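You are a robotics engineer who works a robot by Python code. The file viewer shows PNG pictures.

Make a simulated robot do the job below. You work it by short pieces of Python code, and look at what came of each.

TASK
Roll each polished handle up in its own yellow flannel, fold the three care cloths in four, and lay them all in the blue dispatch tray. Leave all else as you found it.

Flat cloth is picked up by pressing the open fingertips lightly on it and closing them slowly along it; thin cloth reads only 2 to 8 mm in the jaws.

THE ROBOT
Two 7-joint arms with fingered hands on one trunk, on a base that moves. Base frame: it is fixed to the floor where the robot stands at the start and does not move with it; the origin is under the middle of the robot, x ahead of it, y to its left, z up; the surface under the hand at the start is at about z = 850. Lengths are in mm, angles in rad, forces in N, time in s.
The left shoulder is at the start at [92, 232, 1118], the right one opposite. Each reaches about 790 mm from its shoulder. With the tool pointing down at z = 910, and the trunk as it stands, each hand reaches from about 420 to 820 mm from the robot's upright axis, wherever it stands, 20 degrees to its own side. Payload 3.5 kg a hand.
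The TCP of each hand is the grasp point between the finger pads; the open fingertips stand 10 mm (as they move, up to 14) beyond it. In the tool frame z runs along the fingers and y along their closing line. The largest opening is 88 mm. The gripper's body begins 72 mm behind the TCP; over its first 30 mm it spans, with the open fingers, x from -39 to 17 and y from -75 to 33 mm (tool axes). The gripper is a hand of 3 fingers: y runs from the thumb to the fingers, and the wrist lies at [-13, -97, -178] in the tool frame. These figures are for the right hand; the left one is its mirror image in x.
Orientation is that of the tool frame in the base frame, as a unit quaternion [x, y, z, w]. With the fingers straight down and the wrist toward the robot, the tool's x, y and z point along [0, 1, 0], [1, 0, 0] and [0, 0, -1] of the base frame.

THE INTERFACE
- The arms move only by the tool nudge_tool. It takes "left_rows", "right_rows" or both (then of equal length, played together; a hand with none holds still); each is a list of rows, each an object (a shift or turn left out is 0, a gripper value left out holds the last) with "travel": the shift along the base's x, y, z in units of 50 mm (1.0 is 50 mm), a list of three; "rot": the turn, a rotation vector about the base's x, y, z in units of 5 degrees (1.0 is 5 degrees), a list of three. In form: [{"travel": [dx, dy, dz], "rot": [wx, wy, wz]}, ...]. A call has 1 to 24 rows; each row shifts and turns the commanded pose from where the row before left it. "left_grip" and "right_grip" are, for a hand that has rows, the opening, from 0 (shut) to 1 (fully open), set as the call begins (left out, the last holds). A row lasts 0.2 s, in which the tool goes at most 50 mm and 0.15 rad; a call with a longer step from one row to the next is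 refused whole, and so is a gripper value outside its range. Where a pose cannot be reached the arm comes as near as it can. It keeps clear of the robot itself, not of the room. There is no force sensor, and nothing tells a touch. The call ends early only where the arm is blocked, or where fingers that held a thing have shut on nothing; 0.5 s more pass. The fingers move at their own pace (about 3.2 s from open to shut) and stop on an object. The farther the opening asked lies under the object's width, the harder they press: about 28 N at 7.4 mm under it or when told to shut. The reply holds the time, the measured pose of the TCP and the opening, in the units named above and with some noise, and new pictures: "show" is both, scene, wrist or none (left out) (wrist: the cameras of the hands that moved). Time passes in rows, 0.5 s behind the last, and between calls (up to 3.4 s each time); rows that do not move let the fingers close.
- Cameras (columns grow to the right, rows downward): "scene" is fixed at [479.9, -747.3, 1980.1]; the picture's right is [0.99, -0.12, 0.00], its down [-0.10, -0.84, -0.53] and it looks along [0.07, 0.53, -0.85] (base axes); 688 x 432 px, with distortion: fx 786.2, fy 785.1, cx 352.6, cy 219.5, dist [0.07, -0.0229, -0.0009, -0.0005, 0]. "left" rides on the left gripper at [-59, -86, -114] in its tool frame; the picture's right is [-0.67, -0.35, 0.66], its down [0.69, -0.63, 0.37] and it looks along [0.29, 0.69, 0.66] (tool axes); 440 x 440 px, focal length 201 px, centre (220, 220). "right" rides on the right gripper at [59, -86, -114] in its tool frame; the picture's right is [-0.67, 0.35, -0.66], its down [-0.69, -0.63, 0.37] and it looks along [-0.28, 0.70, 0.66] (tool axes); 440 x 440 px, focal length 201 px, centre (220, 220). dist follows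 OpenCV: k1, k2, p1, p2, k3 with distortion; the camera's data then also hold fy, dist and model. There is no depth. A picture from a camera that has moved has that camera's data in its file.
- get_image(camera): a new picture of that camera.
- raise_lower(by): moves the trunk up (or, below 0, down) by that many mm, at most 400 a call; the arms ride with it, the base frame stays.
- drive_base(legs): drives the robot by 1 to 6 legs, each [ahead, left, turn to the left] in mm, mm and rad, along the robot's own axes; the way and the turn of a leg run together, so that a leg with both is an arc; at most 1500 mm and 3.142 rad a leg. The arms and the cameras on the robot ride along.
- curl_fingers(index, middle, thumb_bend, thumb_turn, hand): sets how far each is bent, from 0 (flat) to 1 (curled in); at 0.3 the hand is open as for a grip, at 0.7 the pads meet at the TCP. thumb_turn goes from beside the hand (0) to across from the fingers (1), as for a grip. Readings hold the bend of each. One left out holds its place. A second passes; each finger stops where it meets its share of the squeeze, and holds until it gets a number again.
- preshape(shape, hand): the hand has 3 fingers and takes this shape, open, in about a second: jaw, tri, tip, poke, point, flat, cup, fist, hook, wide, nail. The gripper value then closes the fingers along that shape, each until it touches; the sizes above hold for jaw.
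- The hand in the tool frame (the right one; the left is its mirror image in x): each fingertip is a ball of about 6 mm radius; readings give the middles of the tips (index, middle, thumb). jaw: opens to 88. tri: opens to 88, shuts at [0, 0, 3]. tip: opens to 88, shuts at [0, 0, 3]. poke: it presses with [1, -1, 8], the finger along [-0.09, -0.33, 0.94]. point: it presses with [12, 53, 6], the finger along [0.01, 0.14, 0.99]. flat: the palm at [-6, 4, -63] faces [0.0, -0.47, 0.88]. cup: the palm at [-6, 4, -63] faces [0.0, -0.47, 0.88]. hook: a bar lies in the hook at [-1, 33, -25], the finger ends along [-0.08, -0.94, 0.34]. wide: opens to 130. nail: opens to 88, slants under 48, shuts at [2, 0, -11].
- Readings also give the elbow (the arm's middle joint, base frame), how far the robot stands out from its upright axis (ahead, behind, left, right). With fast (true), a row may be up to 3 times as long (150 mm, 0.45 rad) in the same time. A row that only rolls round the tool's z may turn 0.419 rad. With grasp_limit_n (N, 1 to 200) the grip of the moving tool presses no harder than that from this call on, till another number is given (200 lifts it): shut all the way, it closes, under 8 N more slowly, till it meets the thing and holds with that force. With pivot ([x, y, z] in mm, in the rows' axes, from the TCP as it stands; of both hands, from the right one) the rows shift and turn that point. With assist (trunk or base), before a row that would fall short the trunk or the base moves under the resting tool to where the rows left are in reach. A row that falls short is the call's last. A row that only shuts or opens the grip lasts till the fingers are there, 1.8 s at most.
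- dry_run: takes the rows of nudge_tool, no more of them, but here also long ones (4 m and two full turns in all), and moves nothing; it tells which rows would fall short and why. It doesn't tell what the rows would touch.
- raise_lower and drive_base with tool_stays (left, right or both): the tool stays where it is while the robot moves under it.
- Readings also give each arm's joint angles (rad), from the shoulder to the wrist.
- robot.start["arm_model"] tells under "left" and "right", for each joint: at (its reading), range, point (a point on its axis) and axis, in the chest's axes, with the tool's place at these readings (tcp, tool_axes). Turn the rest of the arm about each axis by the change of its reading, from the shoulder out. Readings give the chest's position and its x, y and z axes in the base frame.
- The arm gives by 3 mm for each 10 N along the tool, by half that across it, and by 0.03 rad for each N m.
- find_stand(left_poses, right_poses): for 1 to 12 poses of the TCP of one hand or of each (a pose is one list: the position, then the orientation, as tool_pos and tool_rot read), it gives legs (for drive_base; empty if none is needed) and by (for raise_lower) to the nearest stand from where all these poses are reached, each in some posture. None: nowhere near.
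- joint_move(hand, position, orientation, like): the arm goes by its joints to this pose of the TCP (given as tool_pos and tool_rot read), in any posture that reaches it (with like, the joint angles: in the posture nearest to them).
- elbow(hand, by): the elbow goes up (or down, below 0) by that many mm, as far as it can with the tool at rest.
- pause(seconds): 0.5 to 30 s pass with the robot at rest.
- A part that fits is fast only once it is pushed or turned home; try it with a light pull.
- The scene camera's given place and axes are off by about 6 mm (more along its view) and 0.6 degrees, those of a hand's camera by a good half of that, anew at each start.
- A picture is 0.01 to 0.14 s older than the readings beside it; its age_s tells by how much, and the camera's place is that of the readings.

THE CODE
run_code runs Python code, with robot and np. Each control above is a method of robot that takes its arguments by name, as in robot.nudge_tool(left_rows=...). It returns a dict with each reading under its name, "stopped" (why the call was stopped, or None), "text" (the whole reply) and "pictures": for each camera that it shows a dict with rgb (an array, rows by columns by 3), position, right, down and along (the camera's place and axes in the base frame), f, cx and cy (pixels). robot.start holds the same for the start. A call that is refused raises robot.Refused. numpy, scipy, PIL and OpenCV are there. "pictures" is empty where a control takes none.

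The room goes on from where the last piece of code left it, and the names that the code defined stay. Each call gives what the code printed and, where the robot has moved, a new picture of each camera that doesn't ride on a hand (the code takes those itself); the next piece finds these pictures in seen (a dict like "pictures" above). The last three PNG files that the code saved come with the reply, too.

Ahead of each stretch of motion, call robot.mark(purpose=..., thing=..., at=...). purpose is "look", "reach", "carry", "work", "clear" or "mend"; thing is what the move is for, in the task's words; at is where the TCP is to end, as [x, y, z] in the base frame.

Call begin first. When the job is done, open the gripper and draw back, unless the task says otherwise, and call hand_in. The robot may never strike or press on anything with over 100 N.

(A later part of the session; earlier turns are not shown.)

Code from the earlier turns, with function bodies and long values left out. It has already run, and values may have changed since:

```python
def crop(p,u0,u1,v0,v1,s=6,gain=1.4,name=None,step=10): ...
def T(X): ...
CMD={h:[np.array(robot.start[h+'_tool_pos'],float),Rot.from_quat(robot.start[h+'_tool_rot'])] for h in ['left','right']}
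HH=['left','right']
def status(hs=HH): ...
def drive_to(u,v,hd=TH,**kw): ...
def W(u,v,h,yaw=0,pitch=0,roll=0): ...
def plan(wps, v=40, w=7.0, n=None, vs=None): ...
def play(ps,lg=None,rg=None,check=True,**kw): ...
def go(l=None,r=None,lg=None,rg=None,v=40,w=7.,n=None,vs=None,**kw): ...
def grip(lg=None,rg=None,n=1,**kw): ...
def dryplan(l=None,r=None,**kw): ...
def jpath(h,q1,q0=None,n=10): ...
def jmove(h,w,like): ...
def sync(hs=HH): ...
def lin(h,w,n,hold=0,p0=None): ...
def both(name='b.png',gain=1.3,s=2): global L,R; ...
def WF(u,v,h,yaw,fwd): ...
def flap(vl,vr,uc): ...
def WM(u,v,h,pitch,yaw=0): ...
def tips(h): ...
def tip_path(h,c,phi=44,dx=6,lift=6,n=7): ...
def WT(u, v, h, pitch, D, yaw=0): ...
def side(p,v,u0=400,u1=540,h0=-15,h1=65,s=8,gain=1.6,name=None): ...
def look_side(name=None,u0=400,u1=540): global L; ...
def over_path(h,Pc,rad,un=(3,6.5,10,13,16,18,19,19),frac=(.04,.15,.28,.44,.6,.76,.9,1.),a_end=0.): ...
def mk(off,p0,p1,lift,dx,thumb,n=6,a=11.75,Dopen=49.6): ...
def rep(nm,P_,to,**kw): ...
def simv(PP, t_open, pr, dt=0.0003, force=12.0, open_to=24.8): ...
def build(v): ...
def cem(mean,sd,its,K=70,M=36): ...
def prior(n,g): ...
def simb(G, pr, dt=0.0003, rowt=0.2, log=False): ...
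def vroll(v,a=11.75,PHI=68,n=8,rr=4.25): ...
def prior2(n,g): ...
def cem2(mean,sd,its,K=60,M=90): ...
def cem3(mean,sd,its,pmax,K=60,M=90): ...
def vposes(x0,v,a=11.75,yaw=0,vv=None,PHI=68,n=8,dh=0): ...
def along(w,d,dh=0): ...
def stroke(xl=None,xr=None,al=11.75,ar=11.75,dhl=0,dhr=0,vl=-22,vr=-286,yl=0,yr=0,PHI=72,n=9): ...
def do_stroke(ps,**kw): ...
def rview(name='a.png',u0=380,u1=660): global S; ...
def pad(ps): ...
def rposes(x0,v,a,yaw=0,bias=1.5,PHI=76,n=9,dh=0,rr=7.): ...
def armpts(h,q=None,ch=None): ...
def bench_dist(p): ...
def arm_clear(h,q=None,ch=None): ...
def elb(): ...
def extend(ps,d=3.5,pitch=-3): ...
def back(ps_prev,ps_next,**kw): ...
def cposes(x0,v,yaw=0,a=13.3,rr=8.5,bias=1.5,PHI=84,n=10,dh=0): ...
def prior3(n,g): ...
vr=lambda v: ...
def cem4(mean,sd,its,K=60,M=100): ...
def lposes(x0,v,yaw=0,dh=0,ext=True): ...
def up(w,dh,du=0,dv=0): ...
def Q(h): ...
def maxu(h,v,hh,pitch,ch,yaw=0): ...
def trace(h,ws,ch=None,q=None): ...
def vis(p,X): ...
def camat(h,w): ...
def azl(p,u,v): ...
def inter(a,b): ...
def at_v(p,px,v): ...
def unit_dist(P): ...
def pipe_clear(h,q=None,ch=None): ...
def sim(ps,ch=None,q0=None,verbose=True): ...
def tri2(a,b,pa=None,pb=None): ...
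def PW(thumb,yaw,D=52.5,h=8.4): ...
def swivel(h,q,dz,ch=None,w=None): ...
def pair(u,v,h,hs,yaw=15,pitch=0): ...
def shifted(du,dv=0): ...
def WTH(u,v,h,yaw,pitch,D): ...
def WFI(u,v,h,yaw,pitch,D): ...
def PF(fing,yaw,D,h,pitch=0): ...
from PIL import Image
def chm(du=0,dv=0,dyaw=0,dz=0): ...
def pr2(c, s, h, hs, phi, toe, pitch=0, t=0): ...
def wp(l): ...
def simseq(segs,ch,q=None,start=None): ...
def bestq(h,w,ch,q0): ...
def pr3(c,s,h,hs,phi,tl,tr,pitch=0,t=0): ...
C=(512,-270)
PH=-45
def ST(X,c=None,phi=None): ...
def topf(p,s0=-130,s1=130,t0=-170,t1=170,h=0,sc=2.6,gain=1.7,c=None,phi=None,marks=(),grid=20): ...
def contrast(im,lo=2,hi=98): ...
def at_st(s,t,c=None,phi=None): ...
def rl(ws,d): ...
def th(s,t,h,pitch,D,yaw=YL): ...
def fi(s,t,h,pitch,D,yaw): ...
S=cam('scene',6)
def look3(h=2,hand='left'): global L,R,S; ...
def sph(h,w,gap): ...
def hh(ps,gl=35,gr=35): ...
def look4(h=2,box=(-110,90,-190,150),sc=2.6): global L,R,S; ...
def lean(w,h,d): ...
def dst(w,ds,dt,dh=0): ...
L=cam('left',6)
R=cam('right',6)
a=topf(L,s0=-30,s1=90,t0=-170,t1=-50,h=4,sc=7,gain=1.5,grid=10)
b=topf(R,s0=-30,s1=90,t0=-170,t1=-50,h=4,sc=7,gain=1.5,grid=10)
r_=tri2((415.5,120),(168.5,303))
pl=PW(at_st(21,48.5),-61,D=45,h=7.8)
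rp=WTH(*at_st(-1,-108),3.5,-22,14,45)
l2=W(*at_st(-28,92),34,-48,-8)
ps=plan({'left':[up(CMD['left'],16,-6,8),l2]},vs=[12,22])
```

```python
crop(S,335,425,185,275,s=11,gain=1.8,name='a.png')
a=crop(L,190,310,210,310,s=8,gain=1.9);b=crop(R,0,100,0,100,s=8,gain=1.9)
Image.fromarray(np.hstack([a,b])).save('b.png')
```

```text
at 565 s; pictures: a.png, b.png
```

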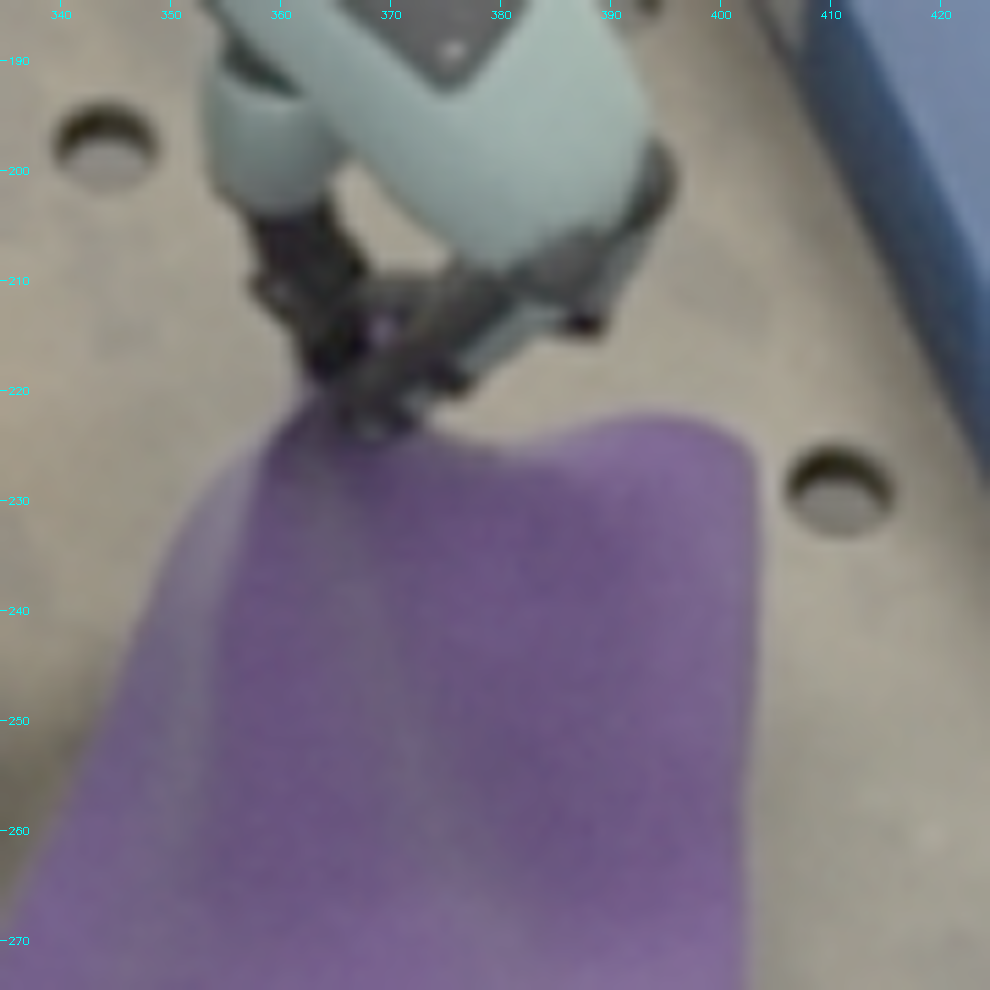

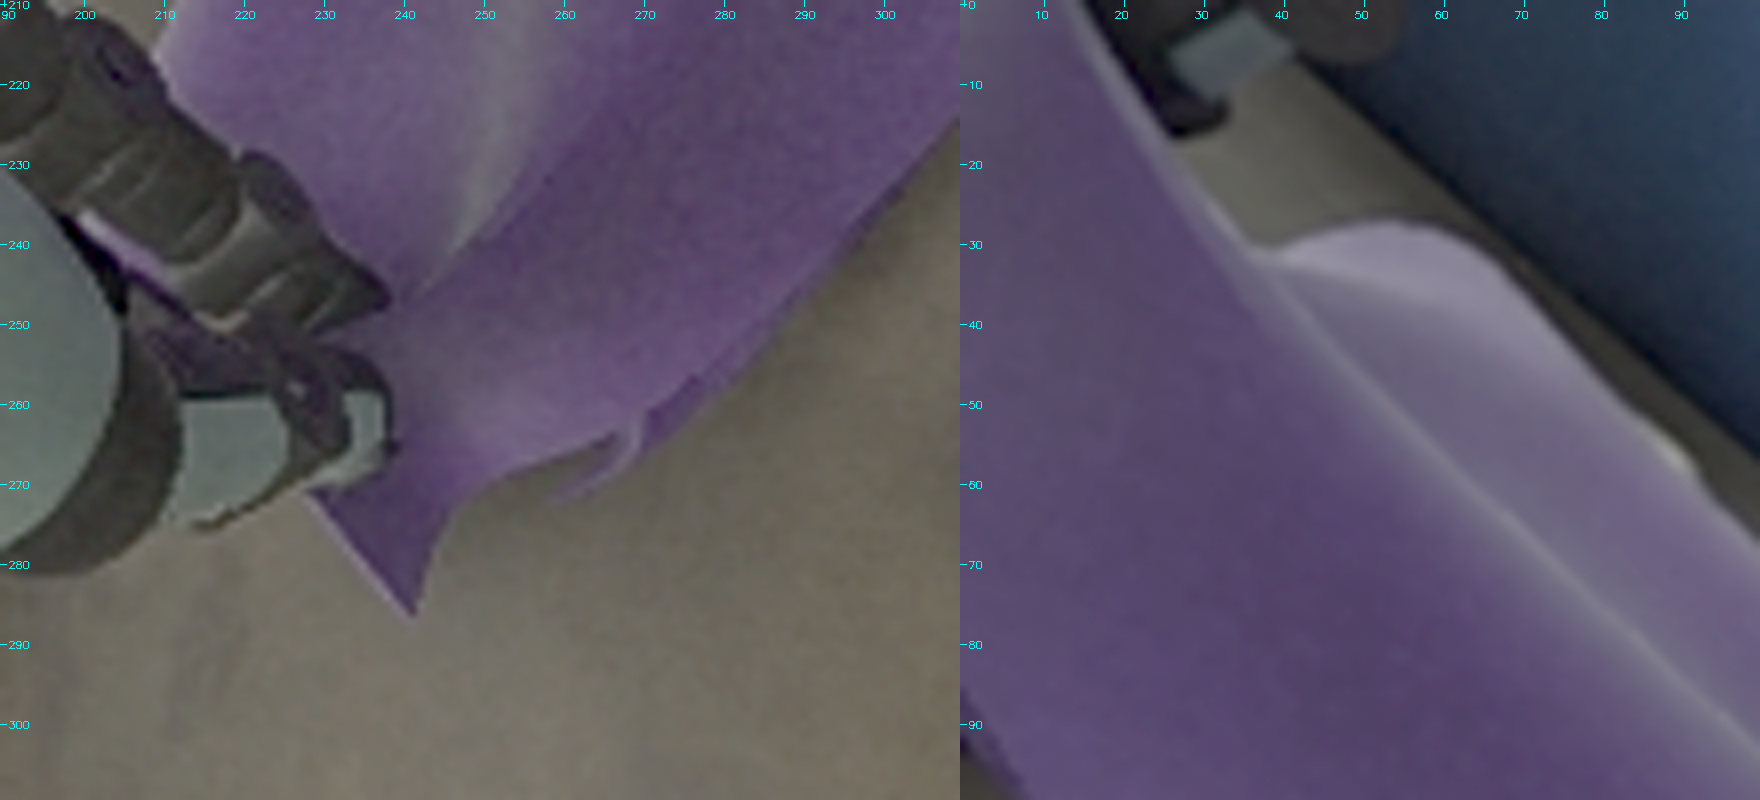

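```python
pr=PW(at_st(-1.5,-108),-24,D=45,h=7.0)
robot.mark(purpose='reach',thing='purple care cloth',at=[float(x) for x in pr[0]])
play({'right':lin('right',pr,3),'left':lin('left',dst(tuple(CMD['left']),4,-8,-6),3)})
status(['right'])
play({'right':lin('right',along(pr,7),6,2)},rg=0,grasp_limit_n=15)
status(['right'])
hang=pr3(C,-66,226,94,PH,20,28,-18)
a=[(up(CMD['left'],28),up(CMD['right'],38)),pr3(C,-20,150,92,PH+6,18,24,-12),hang]
ps=plan(wp(a),vs=[16,32,32]);sim(ps);print(hh(ps,0,0))
robot.mark(purpose='carry',thing='purple care cloth',at=[float(x) for x in hang[0][0]])
play(ps)
status()
both('b.png',gain=1.7)
```

```text
right uvh [ 455.1 -353.6   10.3] err [-0.1  0.9  3.3] rot err [ 0.  -0.3  0.1] gap 32.8 bend [0.56, 0.56, 0.55, 1.0] 
     tips [[477.3, -358.1, 7.7], [471.4, -372.0, 8.4], [432.9, -343.7, 7.2]] q [1.077, 0.869, -1.292, 2.154, 1.239, -2.105, 2.621]
right uvh [ 462.2 -357.1   11.3] err [0.7 0.2 4.3] rot err [ 0.2 -0.1  0. ] gap 0.0 bend [0.7, 0.71, 0.7, 1.0] 
     tips [[467.2, -353.7, 8.0], [458.8, -365.2, 7.2], [454.8, -354.0, 7.4]] q [1.08, 0.878, -1.281, 2.135, 1.232, -2.075, 2.587]
left 10 err 0 margin 0.68 bench 224 pipe 672 dq 0.12 q [ 1.67  0.73 -1.13  1.46  2.19 -1.69  0.47] elbow [372. 119. 373.]
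right 10 err 0 margin 0.29 bench 193 pipe 186 dq 0.17 q [ 1.77  0.98 -1.22  2.18  2.24 -2.04  2.56] elbow [ 338. -577.  420.]
(np.float64(59.7), 2, 0, 0)
left uvh [ 533.4 -157.8  225.6] err [ 1.6 -0.9 -0.4] rot err [-0.4  0.2  0.3] gap 0.0 bend [0.7, 0.72, 0.7, 1.0] 
     tips [[529.4, -161.7, 220.8], [541.9, -151.2, 223.9], [530.8, -151.6, 224.5]] q [1.681, 0.744, -1.136, 1.475, 2.196, -1.681, 0.48]
right uvh [ 400.4 -288.8  228.4] err [1.5 1.  2.4] rot err [ 0.3 -0.2  0. ] gap 0.0 bend [0.71, 0.71, 0.7, 1.0] 
     tips [[402.7, -285.3, 224.8], [399.3, -294.5, 223.9], [393.4, -284.5, 227.6]] q [1.719, 0.96, -1.127, 2.19, 2.29, -2.152, 2.632]
at 572 s; pictures: scene, b.png
```

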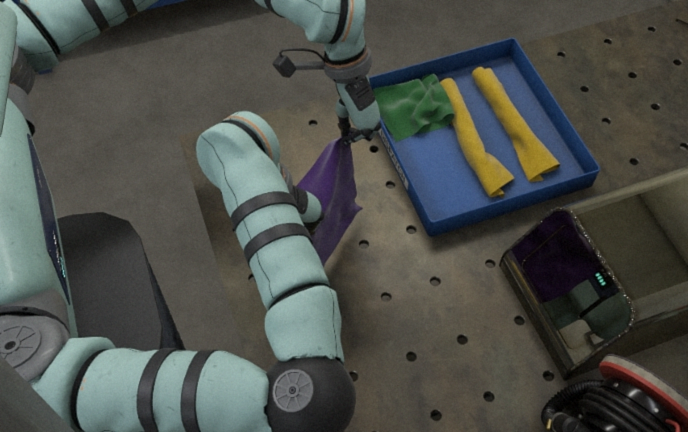

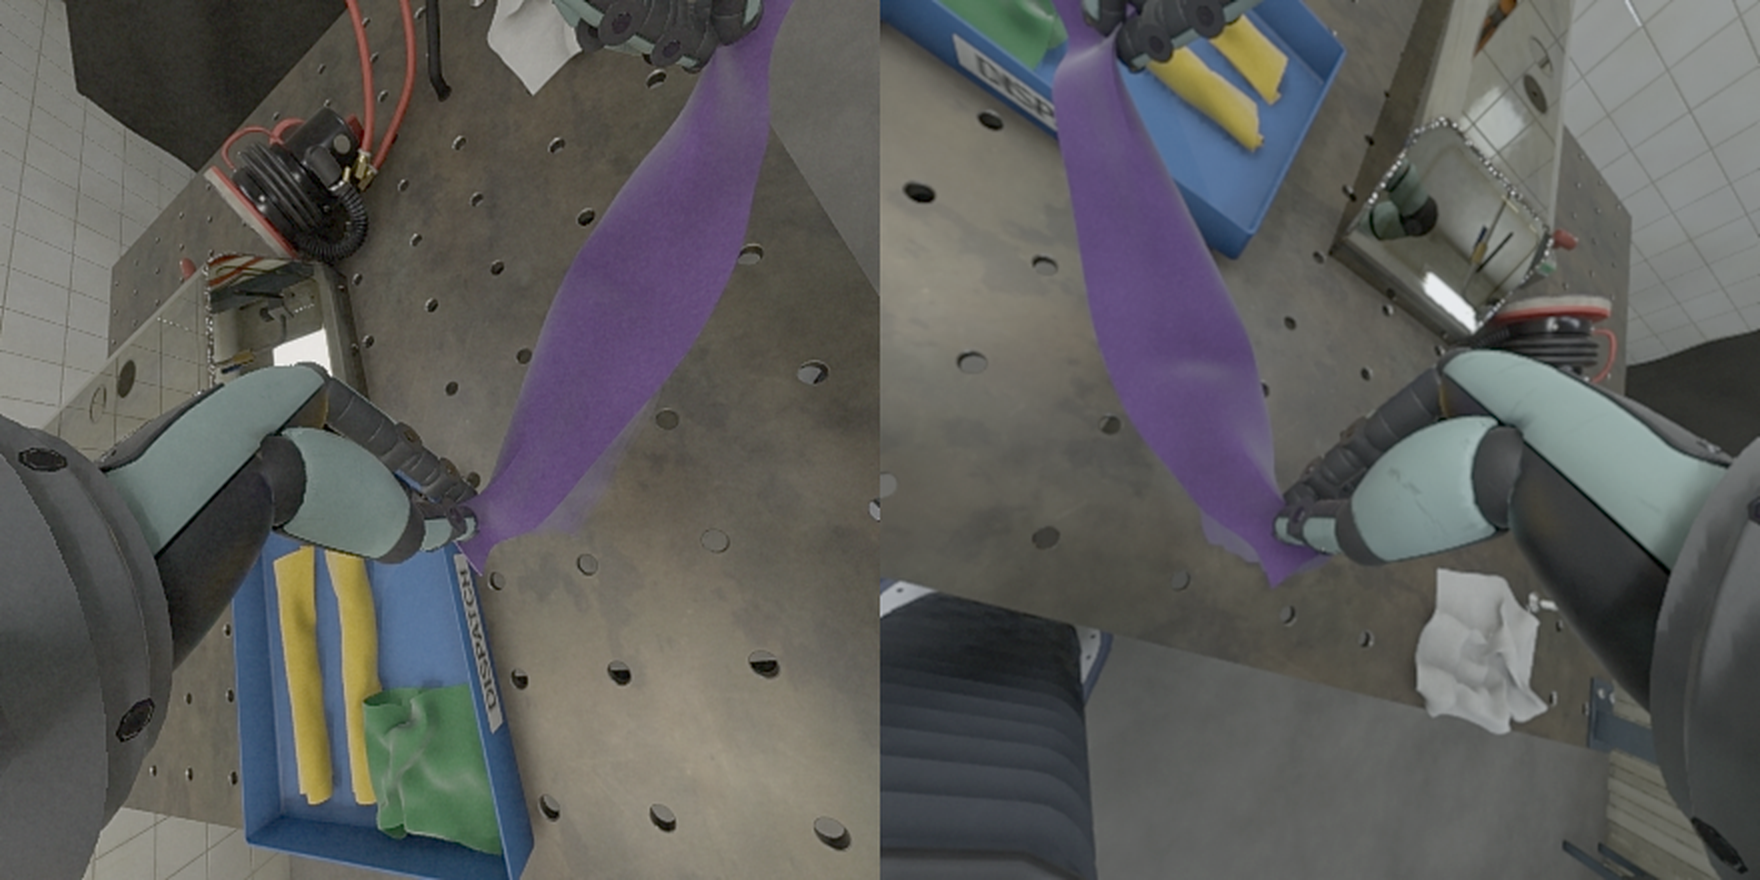

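```python
a=[pr3(C,-42,194,96,PH,20,28,-14),pr3(C,32,134,97,PH,20,28,-7),pr3(C,90,90,97,PH,20,28,-4)]
ps=plan(wp(a),v=22);sim(ps)
robot.mark(purpose='work',thing='purple care cloth',at=[float(x) for x in a[-1][0][0]])
play(ps)
status()
look4(box=(-100,120,-170,170),h=2)
```

```text
left 11 err 0 margin 0.53 bench 273 pipe 652 dq 0.16 q [ 1.53  0.16 -0.96  0.56  1.83 -1.26 -0.2 ] elbow [377. -30. 284.]
right 11 err 0 margin 0.27 bench 274 pipe 153 dq 0.10 q [ 1.27  1.12 -1.22  2.08  1.41 -1.75  2.13] elbow [ 300. -647.  310.]
left uvh [ 645.  -265.2   89.4] err [ 0.7 -0.1 -0.6] rot err [ 0.2  0.1 -0.1] gap 0.0 bend [0.7, 0.72, 0.7, 1.0] 
     tips [[641.4, -270.0, 85.2], [653.7, -259.1, 87.2], [642.6, -259.4, 86.8]] q [1.529, 0.18, -1.009, 0.597, 1.857, -1.246, -0.188]
right uvh [ 507.4 -401.1   93.1] err [0.3 1.2 3.1] rot err [ 0.3 -0.2  0.2] gap 0.0 bend [0.71, 0.71, 0.7, 1.0] 
     tips [[510.5, -397.8, 89.9], [507.3, -407.1, 88.9], [500.8, -397.0, 90.4]] q [1.126, 1.07, -1.026, 2.091, 1.422, -1.888, 2.119]
at 577 s; pictures: scene, c.png, b.png
```

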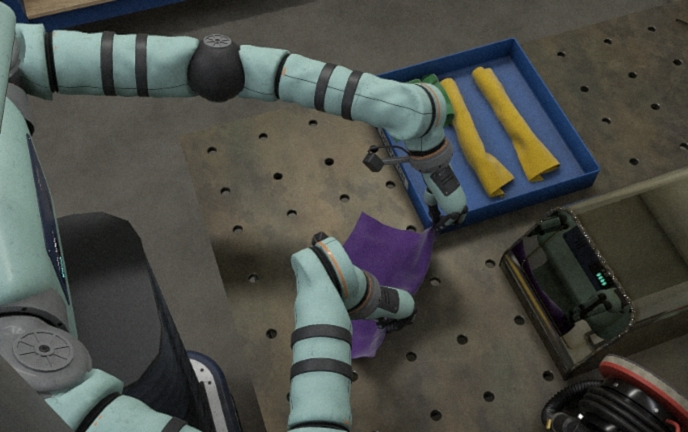

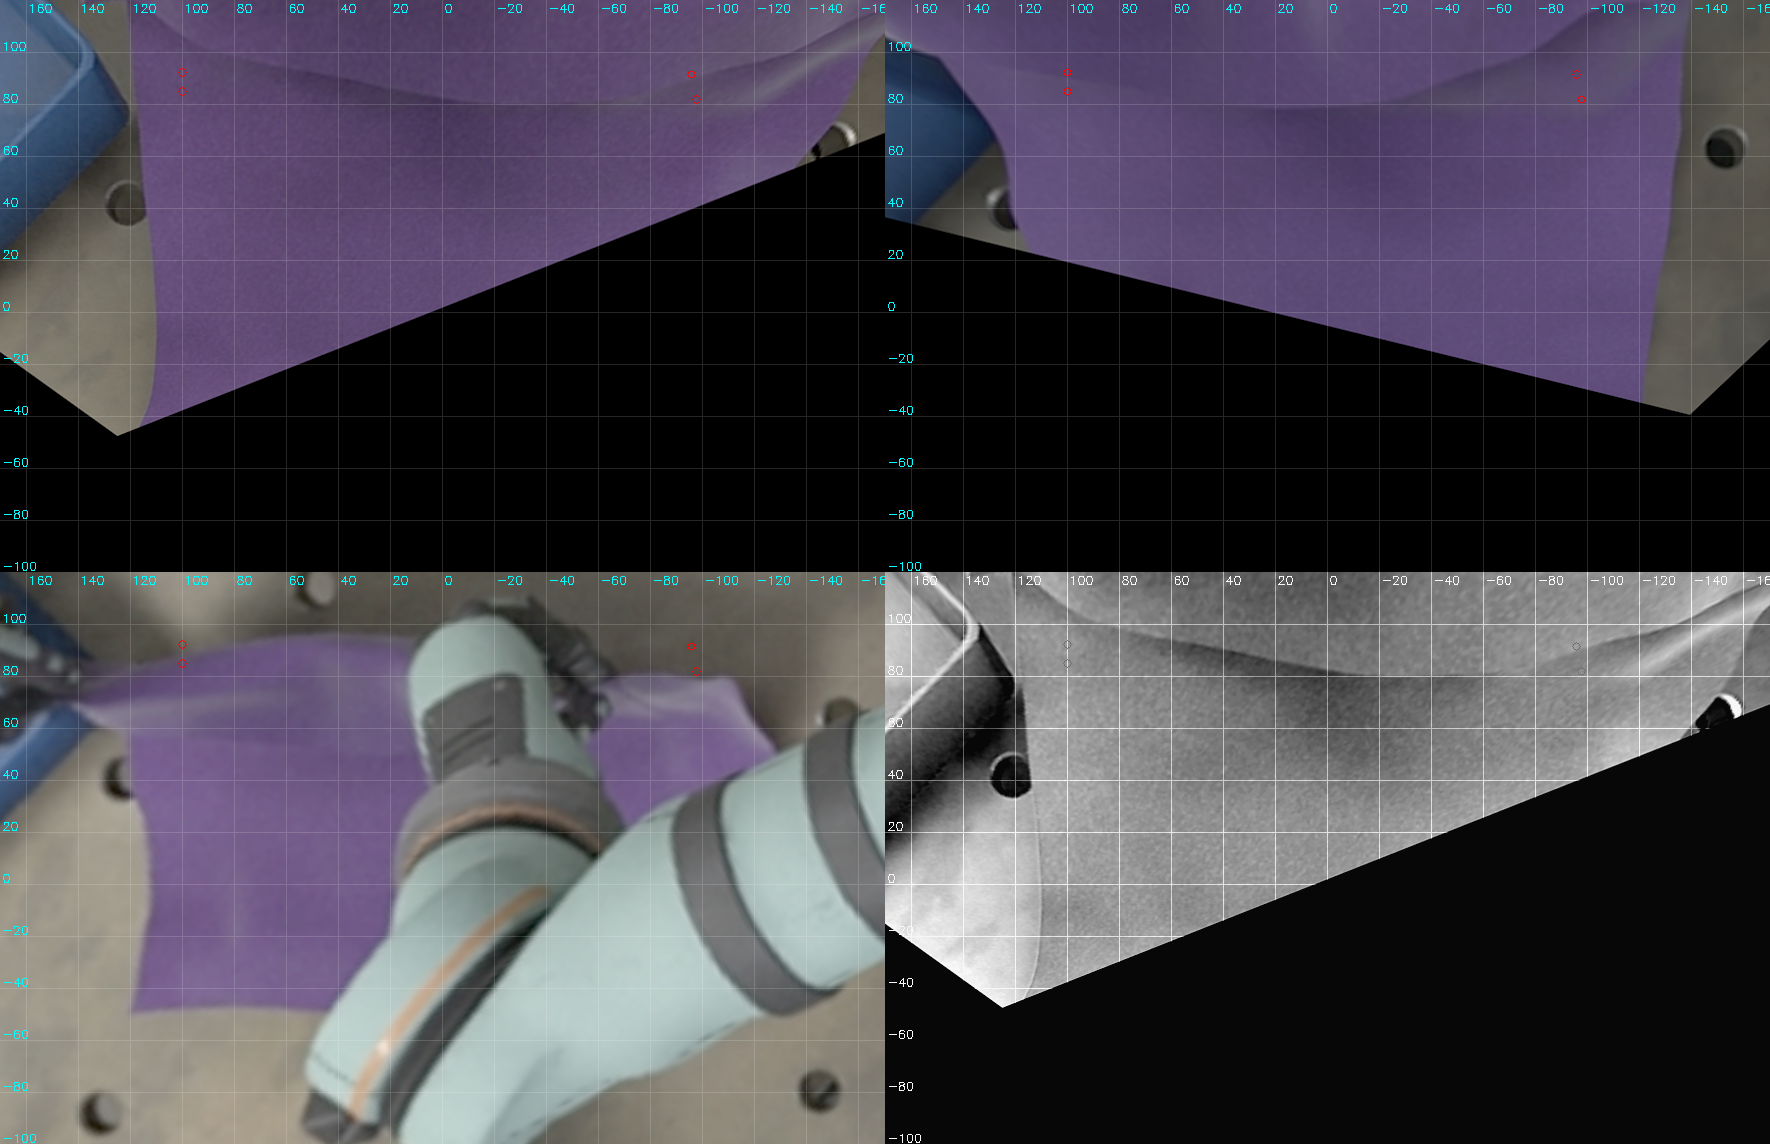

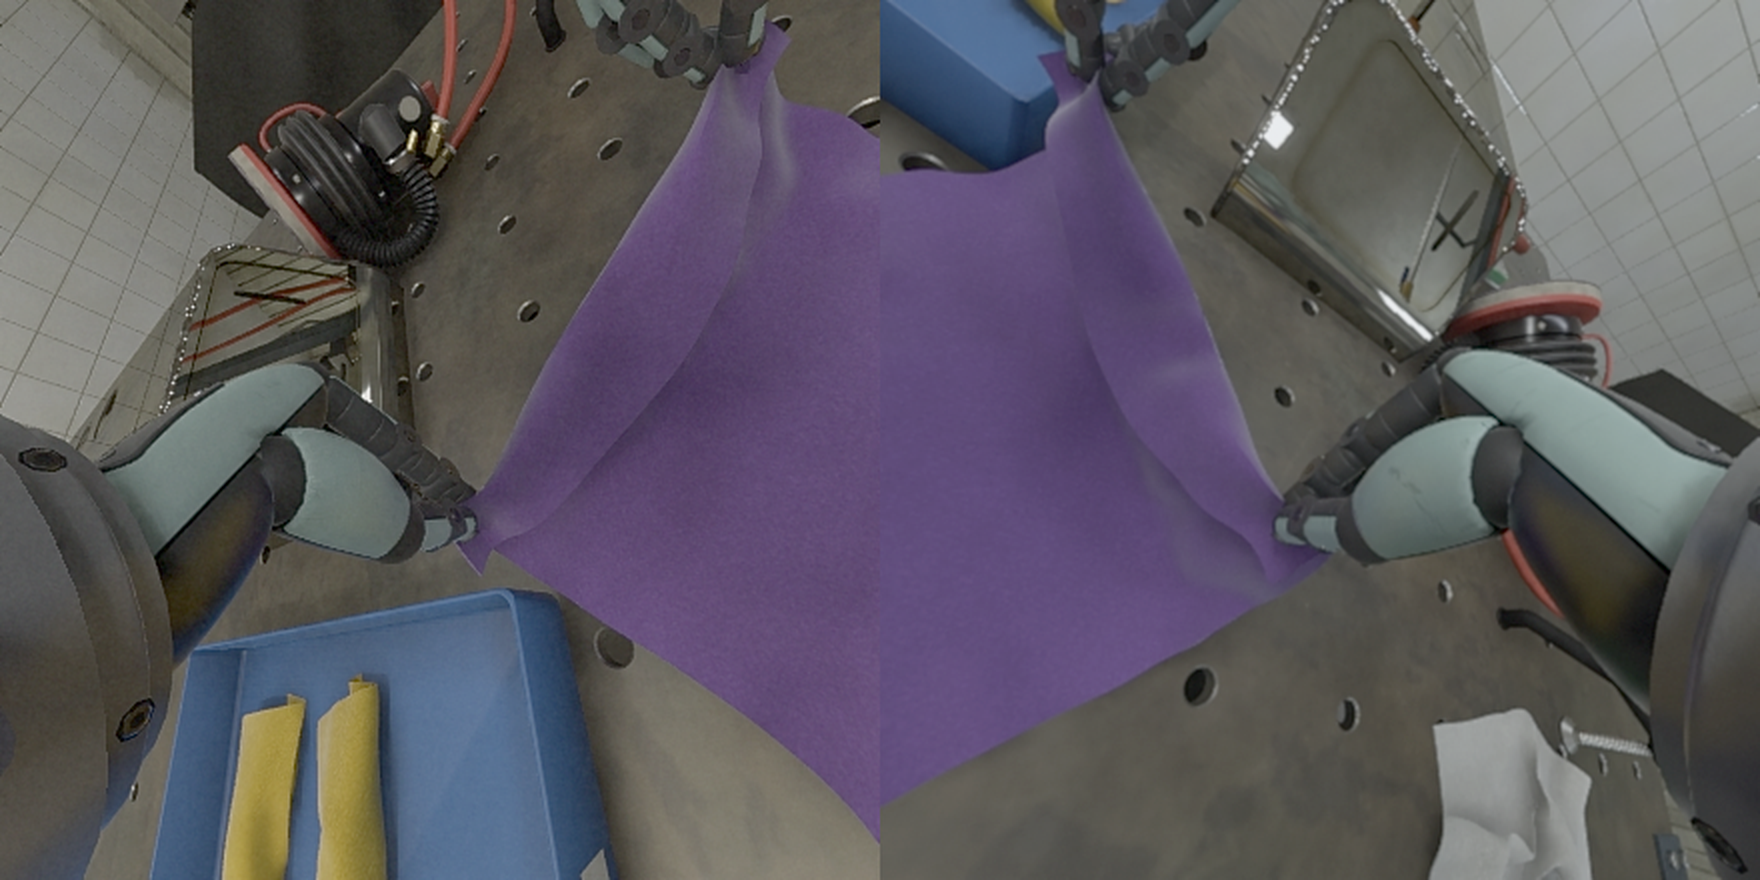

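```python
a=[pr3(C,60,74,97,PH,19,27,-12,-2),pr3(C,22,50,98,PH,18,26,-22,-2),pr3(C,6,27,98,PH,17,25,-25,-2),pr3(C,9,14,98,PH,17,25,-18,-2),pr3(C,10,9.5,98,PH,17,24,0,-2)]
ps=plan(wp(a),vs=[22,22,14,9,8],w=6);q=sim(ps)
robot.mark(purpose='work',thing='purple care cloth',at=[float(x) for x in a[-1][0][0]])
play(ps)
status()
look4(box=(-90,110,-170,170),h=3)
```

```text
left 12 err 0 margin 0.58 bench 187 pipe 646 dq 0.11 q [ 1.18  0.47 -1.04  1.22  1.56 -1.05  0.05] elbow [355.  90. 210.]
right 12 err 0 margin 0.35 bench 187 pipe 157 dq 0.12 q [ 1.08  0.87 -1.31  2.17  1.21 -2.07  2.58] elbow [ 312. -606.  227.]
left uvh [ 586.7 -208.7   11.9] err [-0.3  0.5  2.4] rot err [-0.   0.  -0.1] gap 0.0 bend [0.7, 0.72, 0.7, 1.0] 
     tips [[583.5, -214.0, 7.9], [594.3, -202.0, 9.8], [584.3, -204.7, 10.6]] q [1.225, 0.506, -1.108, 1.248, 1.592, -1.007, 0.072]
right uvh [ 449.2 -347.1   12.6] err [0.8 0.6 3.1] rot err [ 0.4 -0.2  0.3] gap 0.0 bend [0.71, 0.71, 0.7, 1.0] 
     tips [[452.7, -344.2, 9.5], [449.0, -353.2, 8.6], [443.4, -343.0, 8.5]] q [1.047, 0.864, -1.257, 2.182, 1.216, -2.105, 2.566]
at 581 s; pictures: scene, c.png, b.png
```

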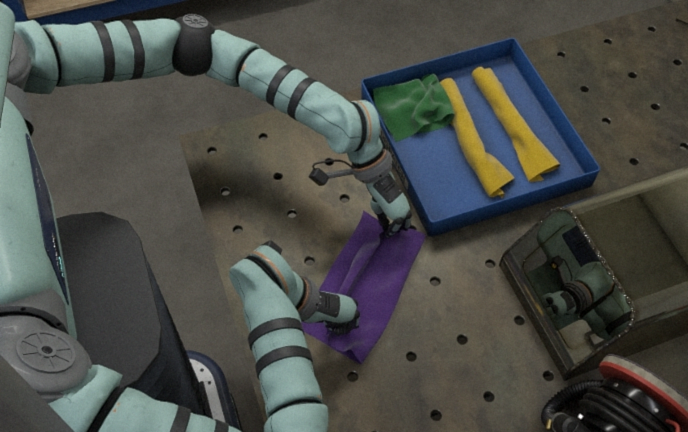

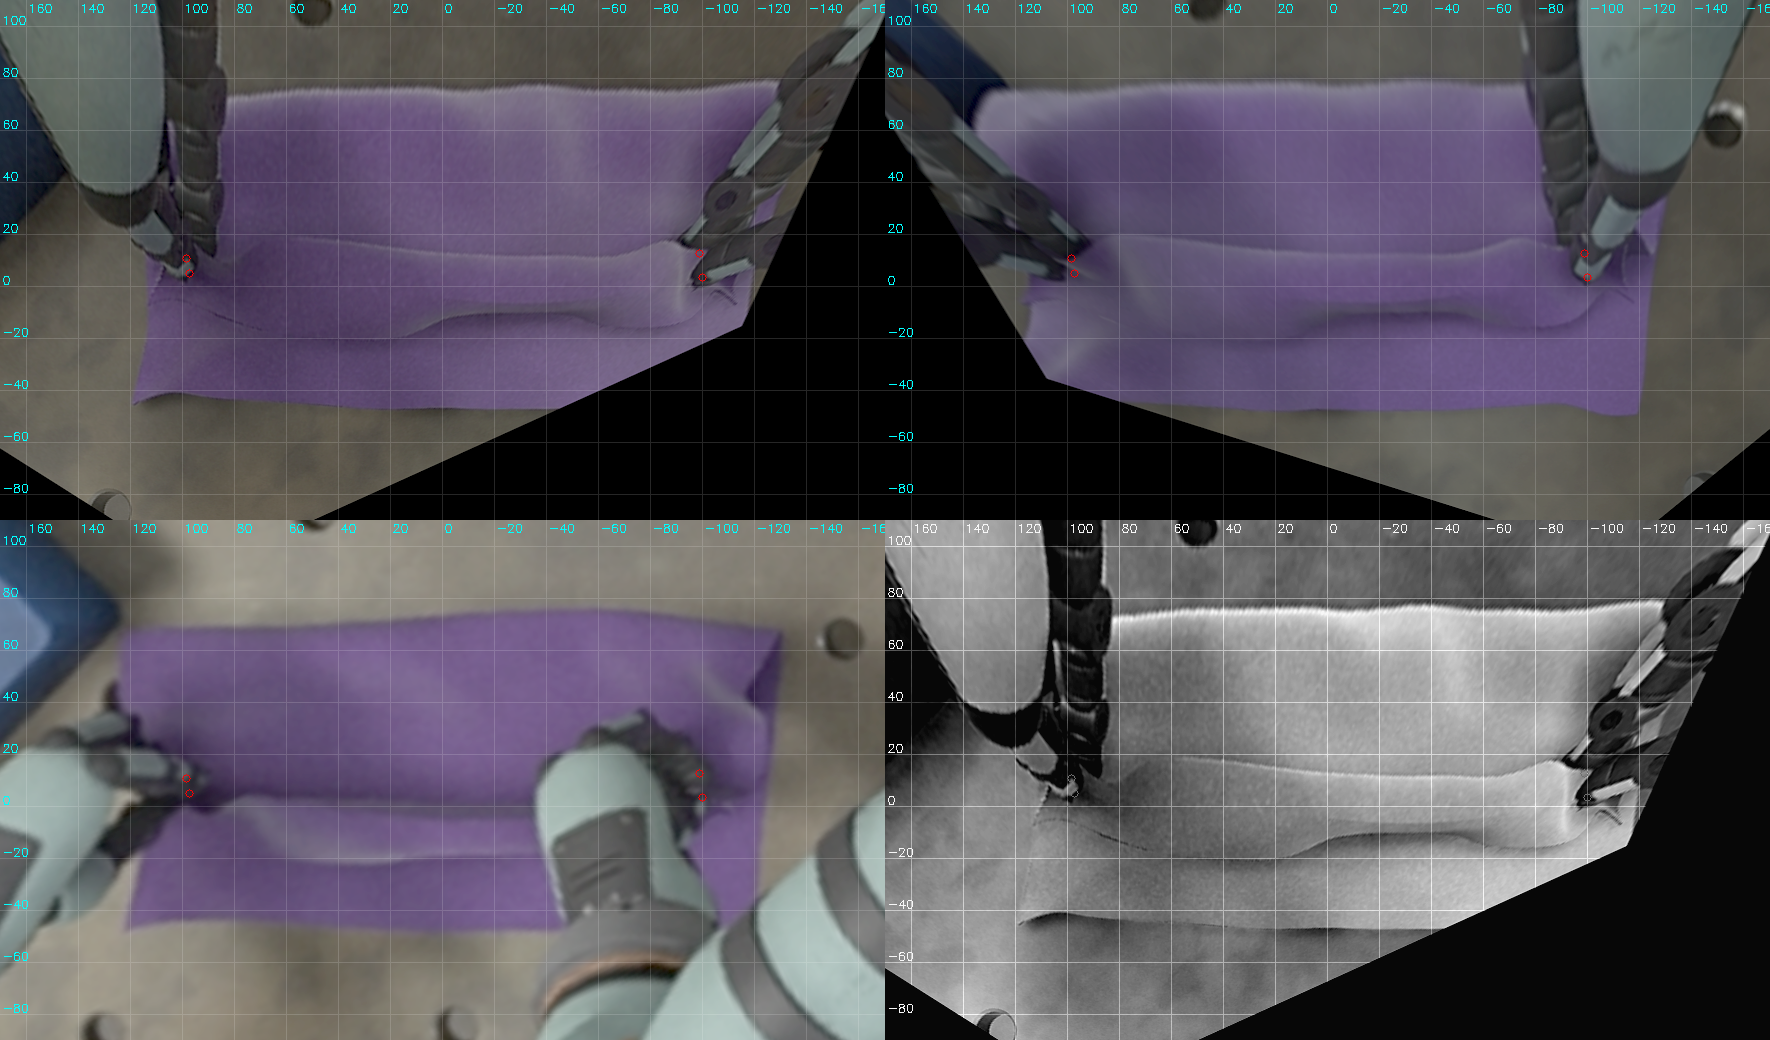

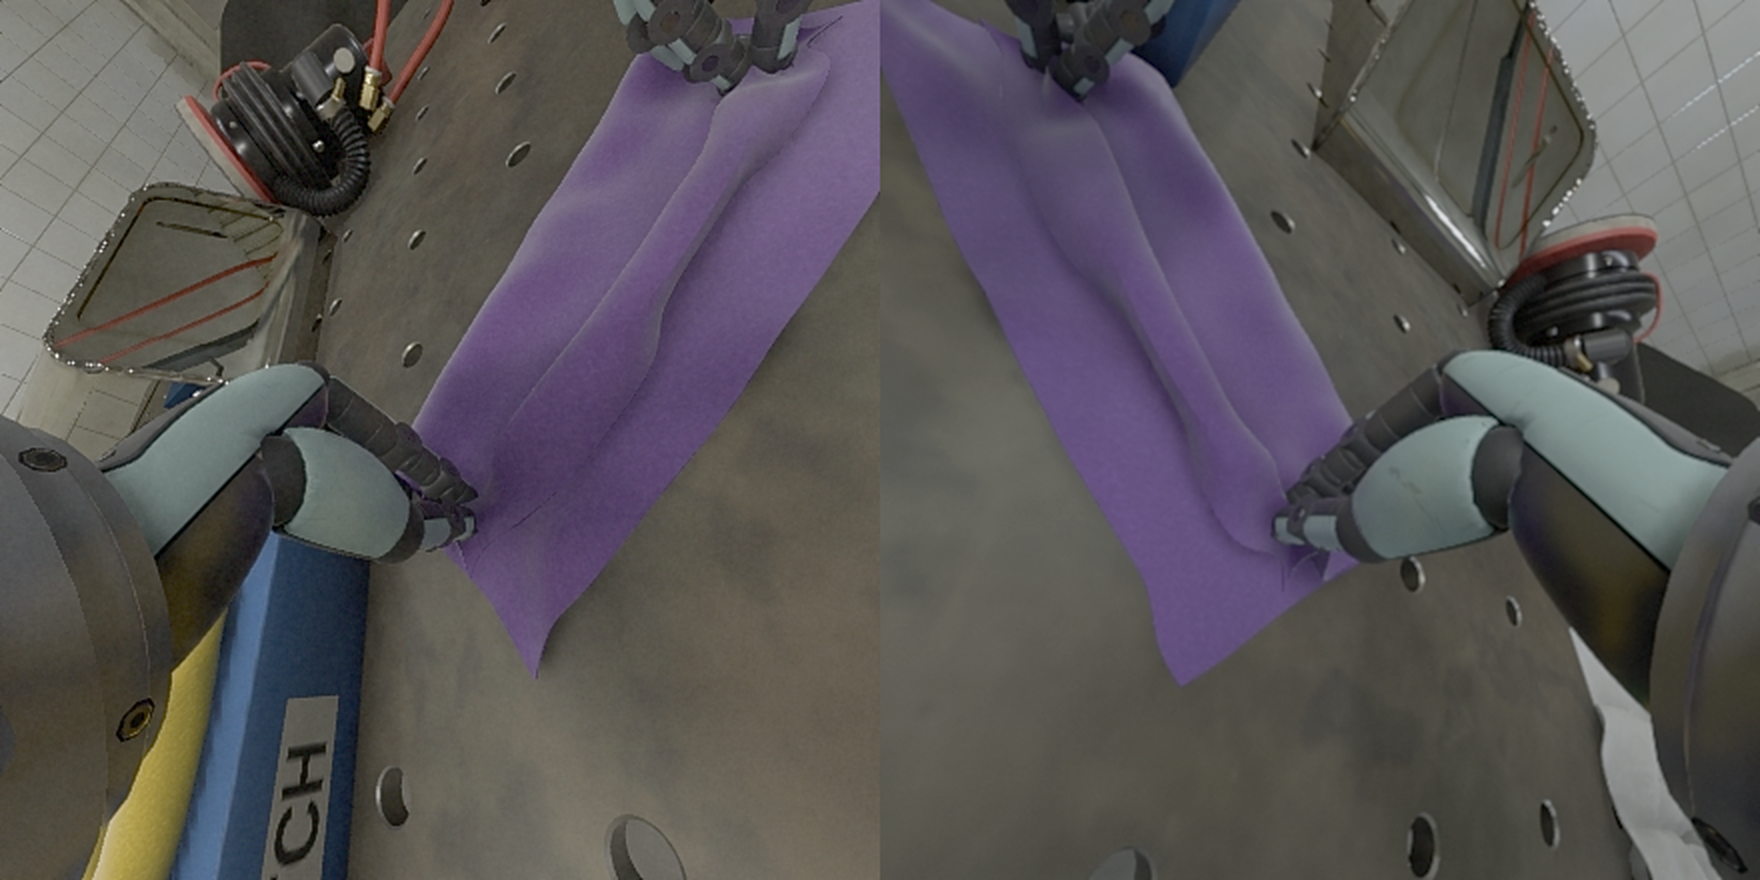

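```python
e={h:along(tuple(CMD[h]),-18,-1.0) for h in HH}
play({h:lin(h,e[h],7,1) for h in HH},lg=38,rg=38,grasp_limit_n=200)
status()
look4(box=(-90,110,-170,170),h=3)
```

```text
left uvh [ 577.5 -192.8   10.3] err [-1.   0.5  1.8] rot err [-0.   0.   0.1] gap 37.8 bend [0.52, 0.53, 0.55, 1.0] 
     tips [[585.0, -217.7, 7.3], [597.2, -209.7, 7.2], [564.4, -169.5, 8.0]] q [1.196, 0.564, -1.107, 1.332, 1.578, -1.005, 0.096]
right uvh [ 432.4 -340.8   10.8] err [0.8 0.6 2.3] rot err [ 0.3 -0.1  0.3] gap 37.4 bend [0.52, 0.53, 0.53, 1.0] 
     tips [[457.6, -345.1, 6.3], [452.8, -358.2, 8.4], [407.9, -331.1, 7.2]] q [1.037, 0.845, -1.278, 2.225, 1.241, -2.18, 2.648]
at 583 s; pictures: scene, c.png, b.png
```

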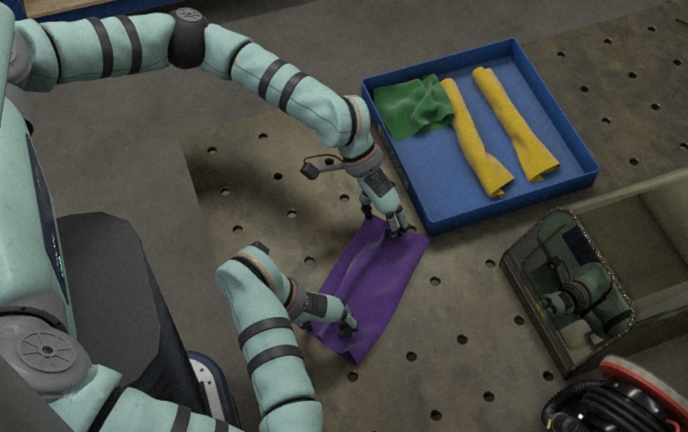

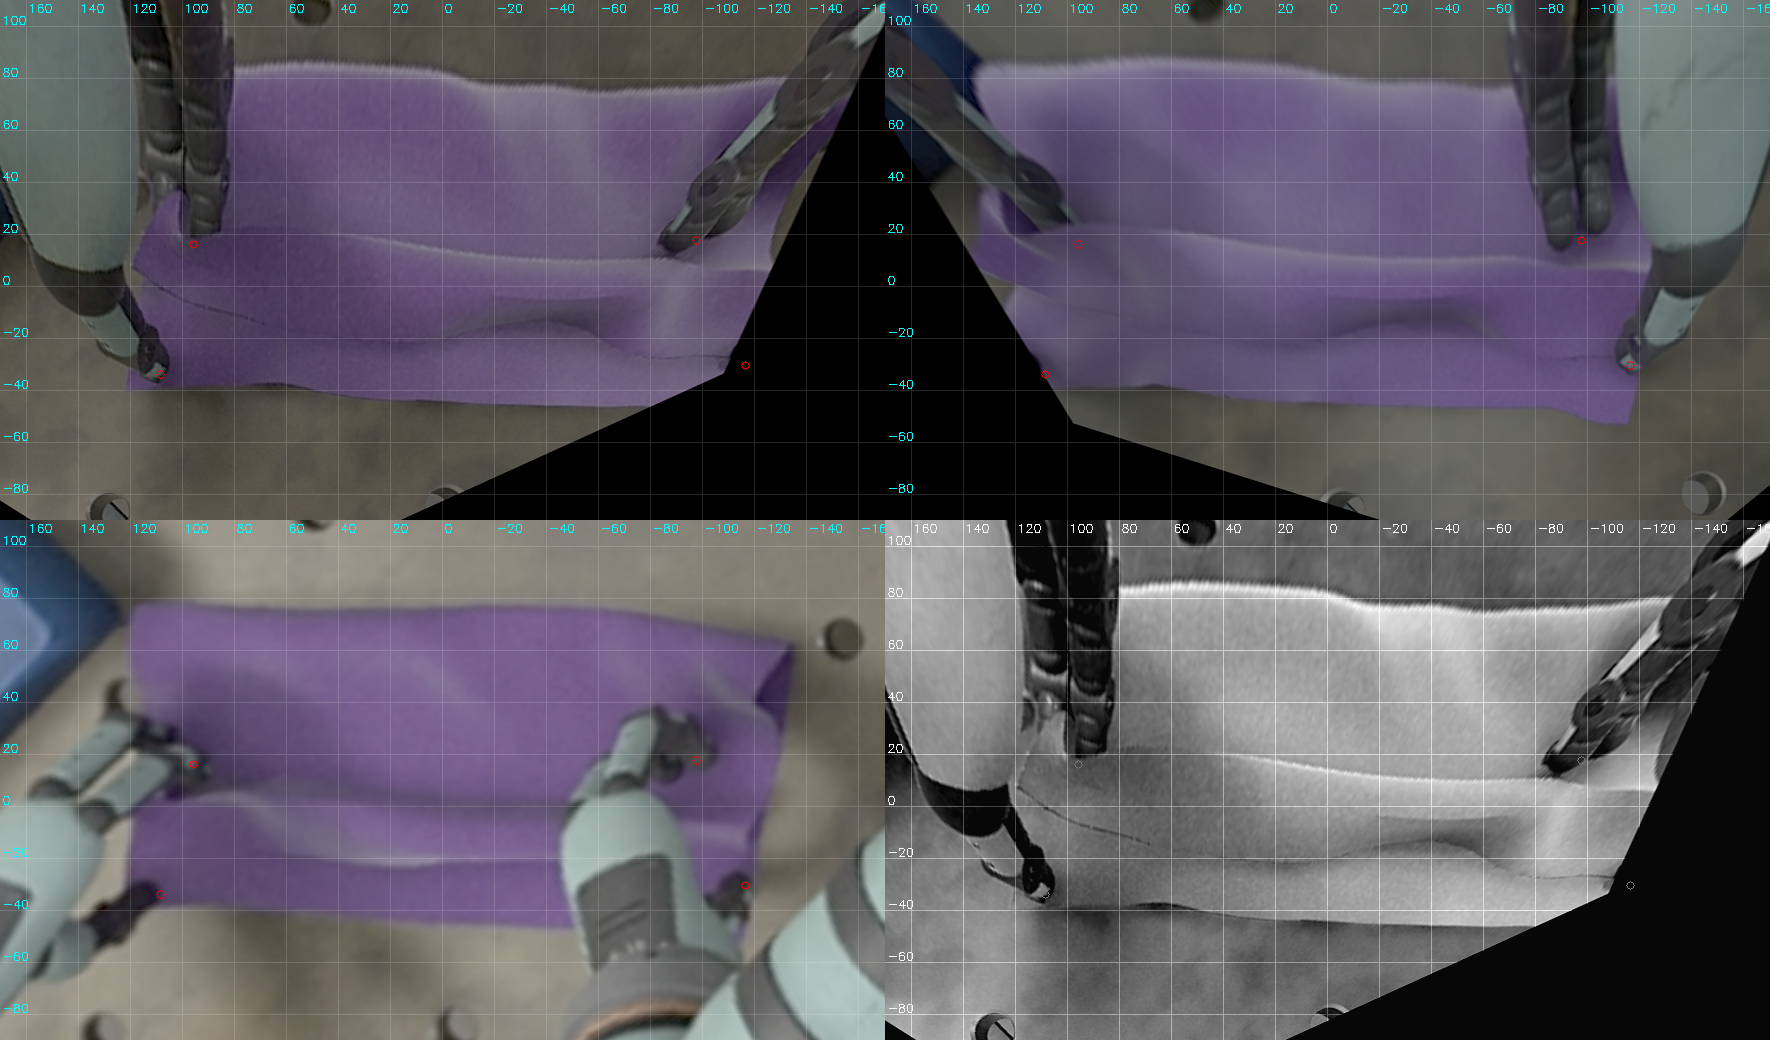

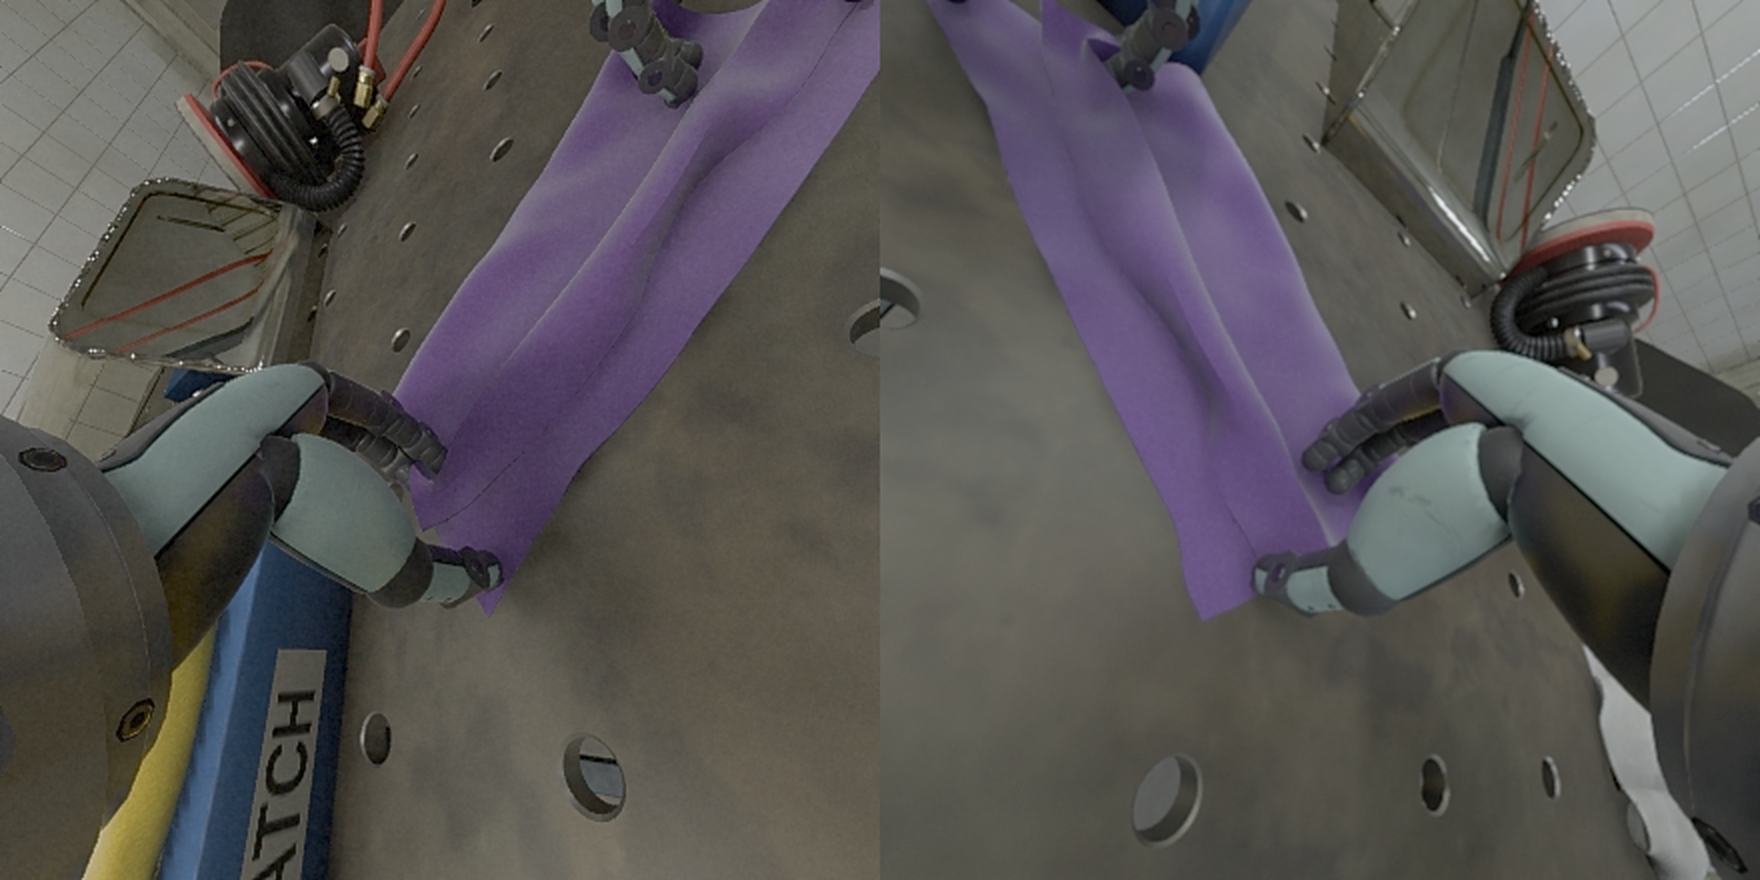

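```python
mL=lean(WTH(*at_st(-38.5,-22),4.4,28,0,47),'left',1.5);mR=lean(WTH(*at_st(68,-30),3.6,72,0,47),'right',3)
print(ST(T(mL[0])),ST(T(mR[0])))
C3=at_st(12,-3)
a=[(up(CMD['left'],34),up(CMD['right'],34)),rl(pr3(C3,0,66,74,0,24,26),2),(up(mL,32),up(mR,32))]
ps=plan(wp(a),v=40,w=8);sim(ps);print(hh(ps))
sim({h:lin(h,w,3,0,up(w,32)) for h,w in zip(HH,(mL,mR))},q0=sim(ps,verbose=False))
robot.mark(purpose='reach',thing='purple care cloth',at=[float(x) for x in mL[0]])
play(ps,lg=35,rg=35)
status()
look4(box=(-90,110,-170,170),h=3)
```

```text
[-31.6   0.5   6.9] [57.3 -9.1  6.1]
left 18 err 0 margin 0.17 bench 207 pipe 524 dq 0.24 q [ 1.38  0.25 -1.32  1.57  1.49 -2.27  2.83] elbow [370.   8. 238.]
right 18 err 0 margin 0.25 bench 207 pipe 146 dq 0.27 q [ 1.1   0.86 -1.02  1.49  1.96 -1.14 -0.25] elbow [ 319. -601.  238.]
(np.float64(10.6), 17, 0, 0)
left 3 err 0 margin 0.18 bench 184 pipe 524 dq 0.03 q [ 1.34  0.23 -1.37  1.52  1.39 -2.17  2.79] elbow [364.   5. 223.]
right 3 err 0 margin 0.92 bench 183 pipe 201 dq 0.02 q [ 1.05  0.81 -1.01  1.44  1.92 -1.11 -0.31] elbow [ 315. -595.  219.]
left uvh [ 490.9 -248.1   39.2] err [ 1.  -0.8  0.3] rot err [0.1 0.2 0. ] gap 33.8 bend [0.54, 0.54, 0.55, 1.0] 
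     tips [[512.7, -241.4, 35.5], [506.3, -229.1, 36.1], [469.7, -260.0, 36.5]] q [1.374, 0.25, -1.309, 1.581, 1.501, -2.295, 2.848]
right uvh [ 547.1 -316.2   40.7] err [0.9 0.8 2.6] rot err [0.4 0.2 0.1] gap 35.4 bend [0.54, 0.54, 0.53, 1.0] 
     tips [[549.3, -292.2, 37.3], [562.6, -296.4, 38.0], [539.5, -339.0, 38.5]] q [1.098, 0.855, -0.993, 1.508, 1.958, -1.159, -0.232]
at 587 s; pictures: scene, c.png, b.png
```

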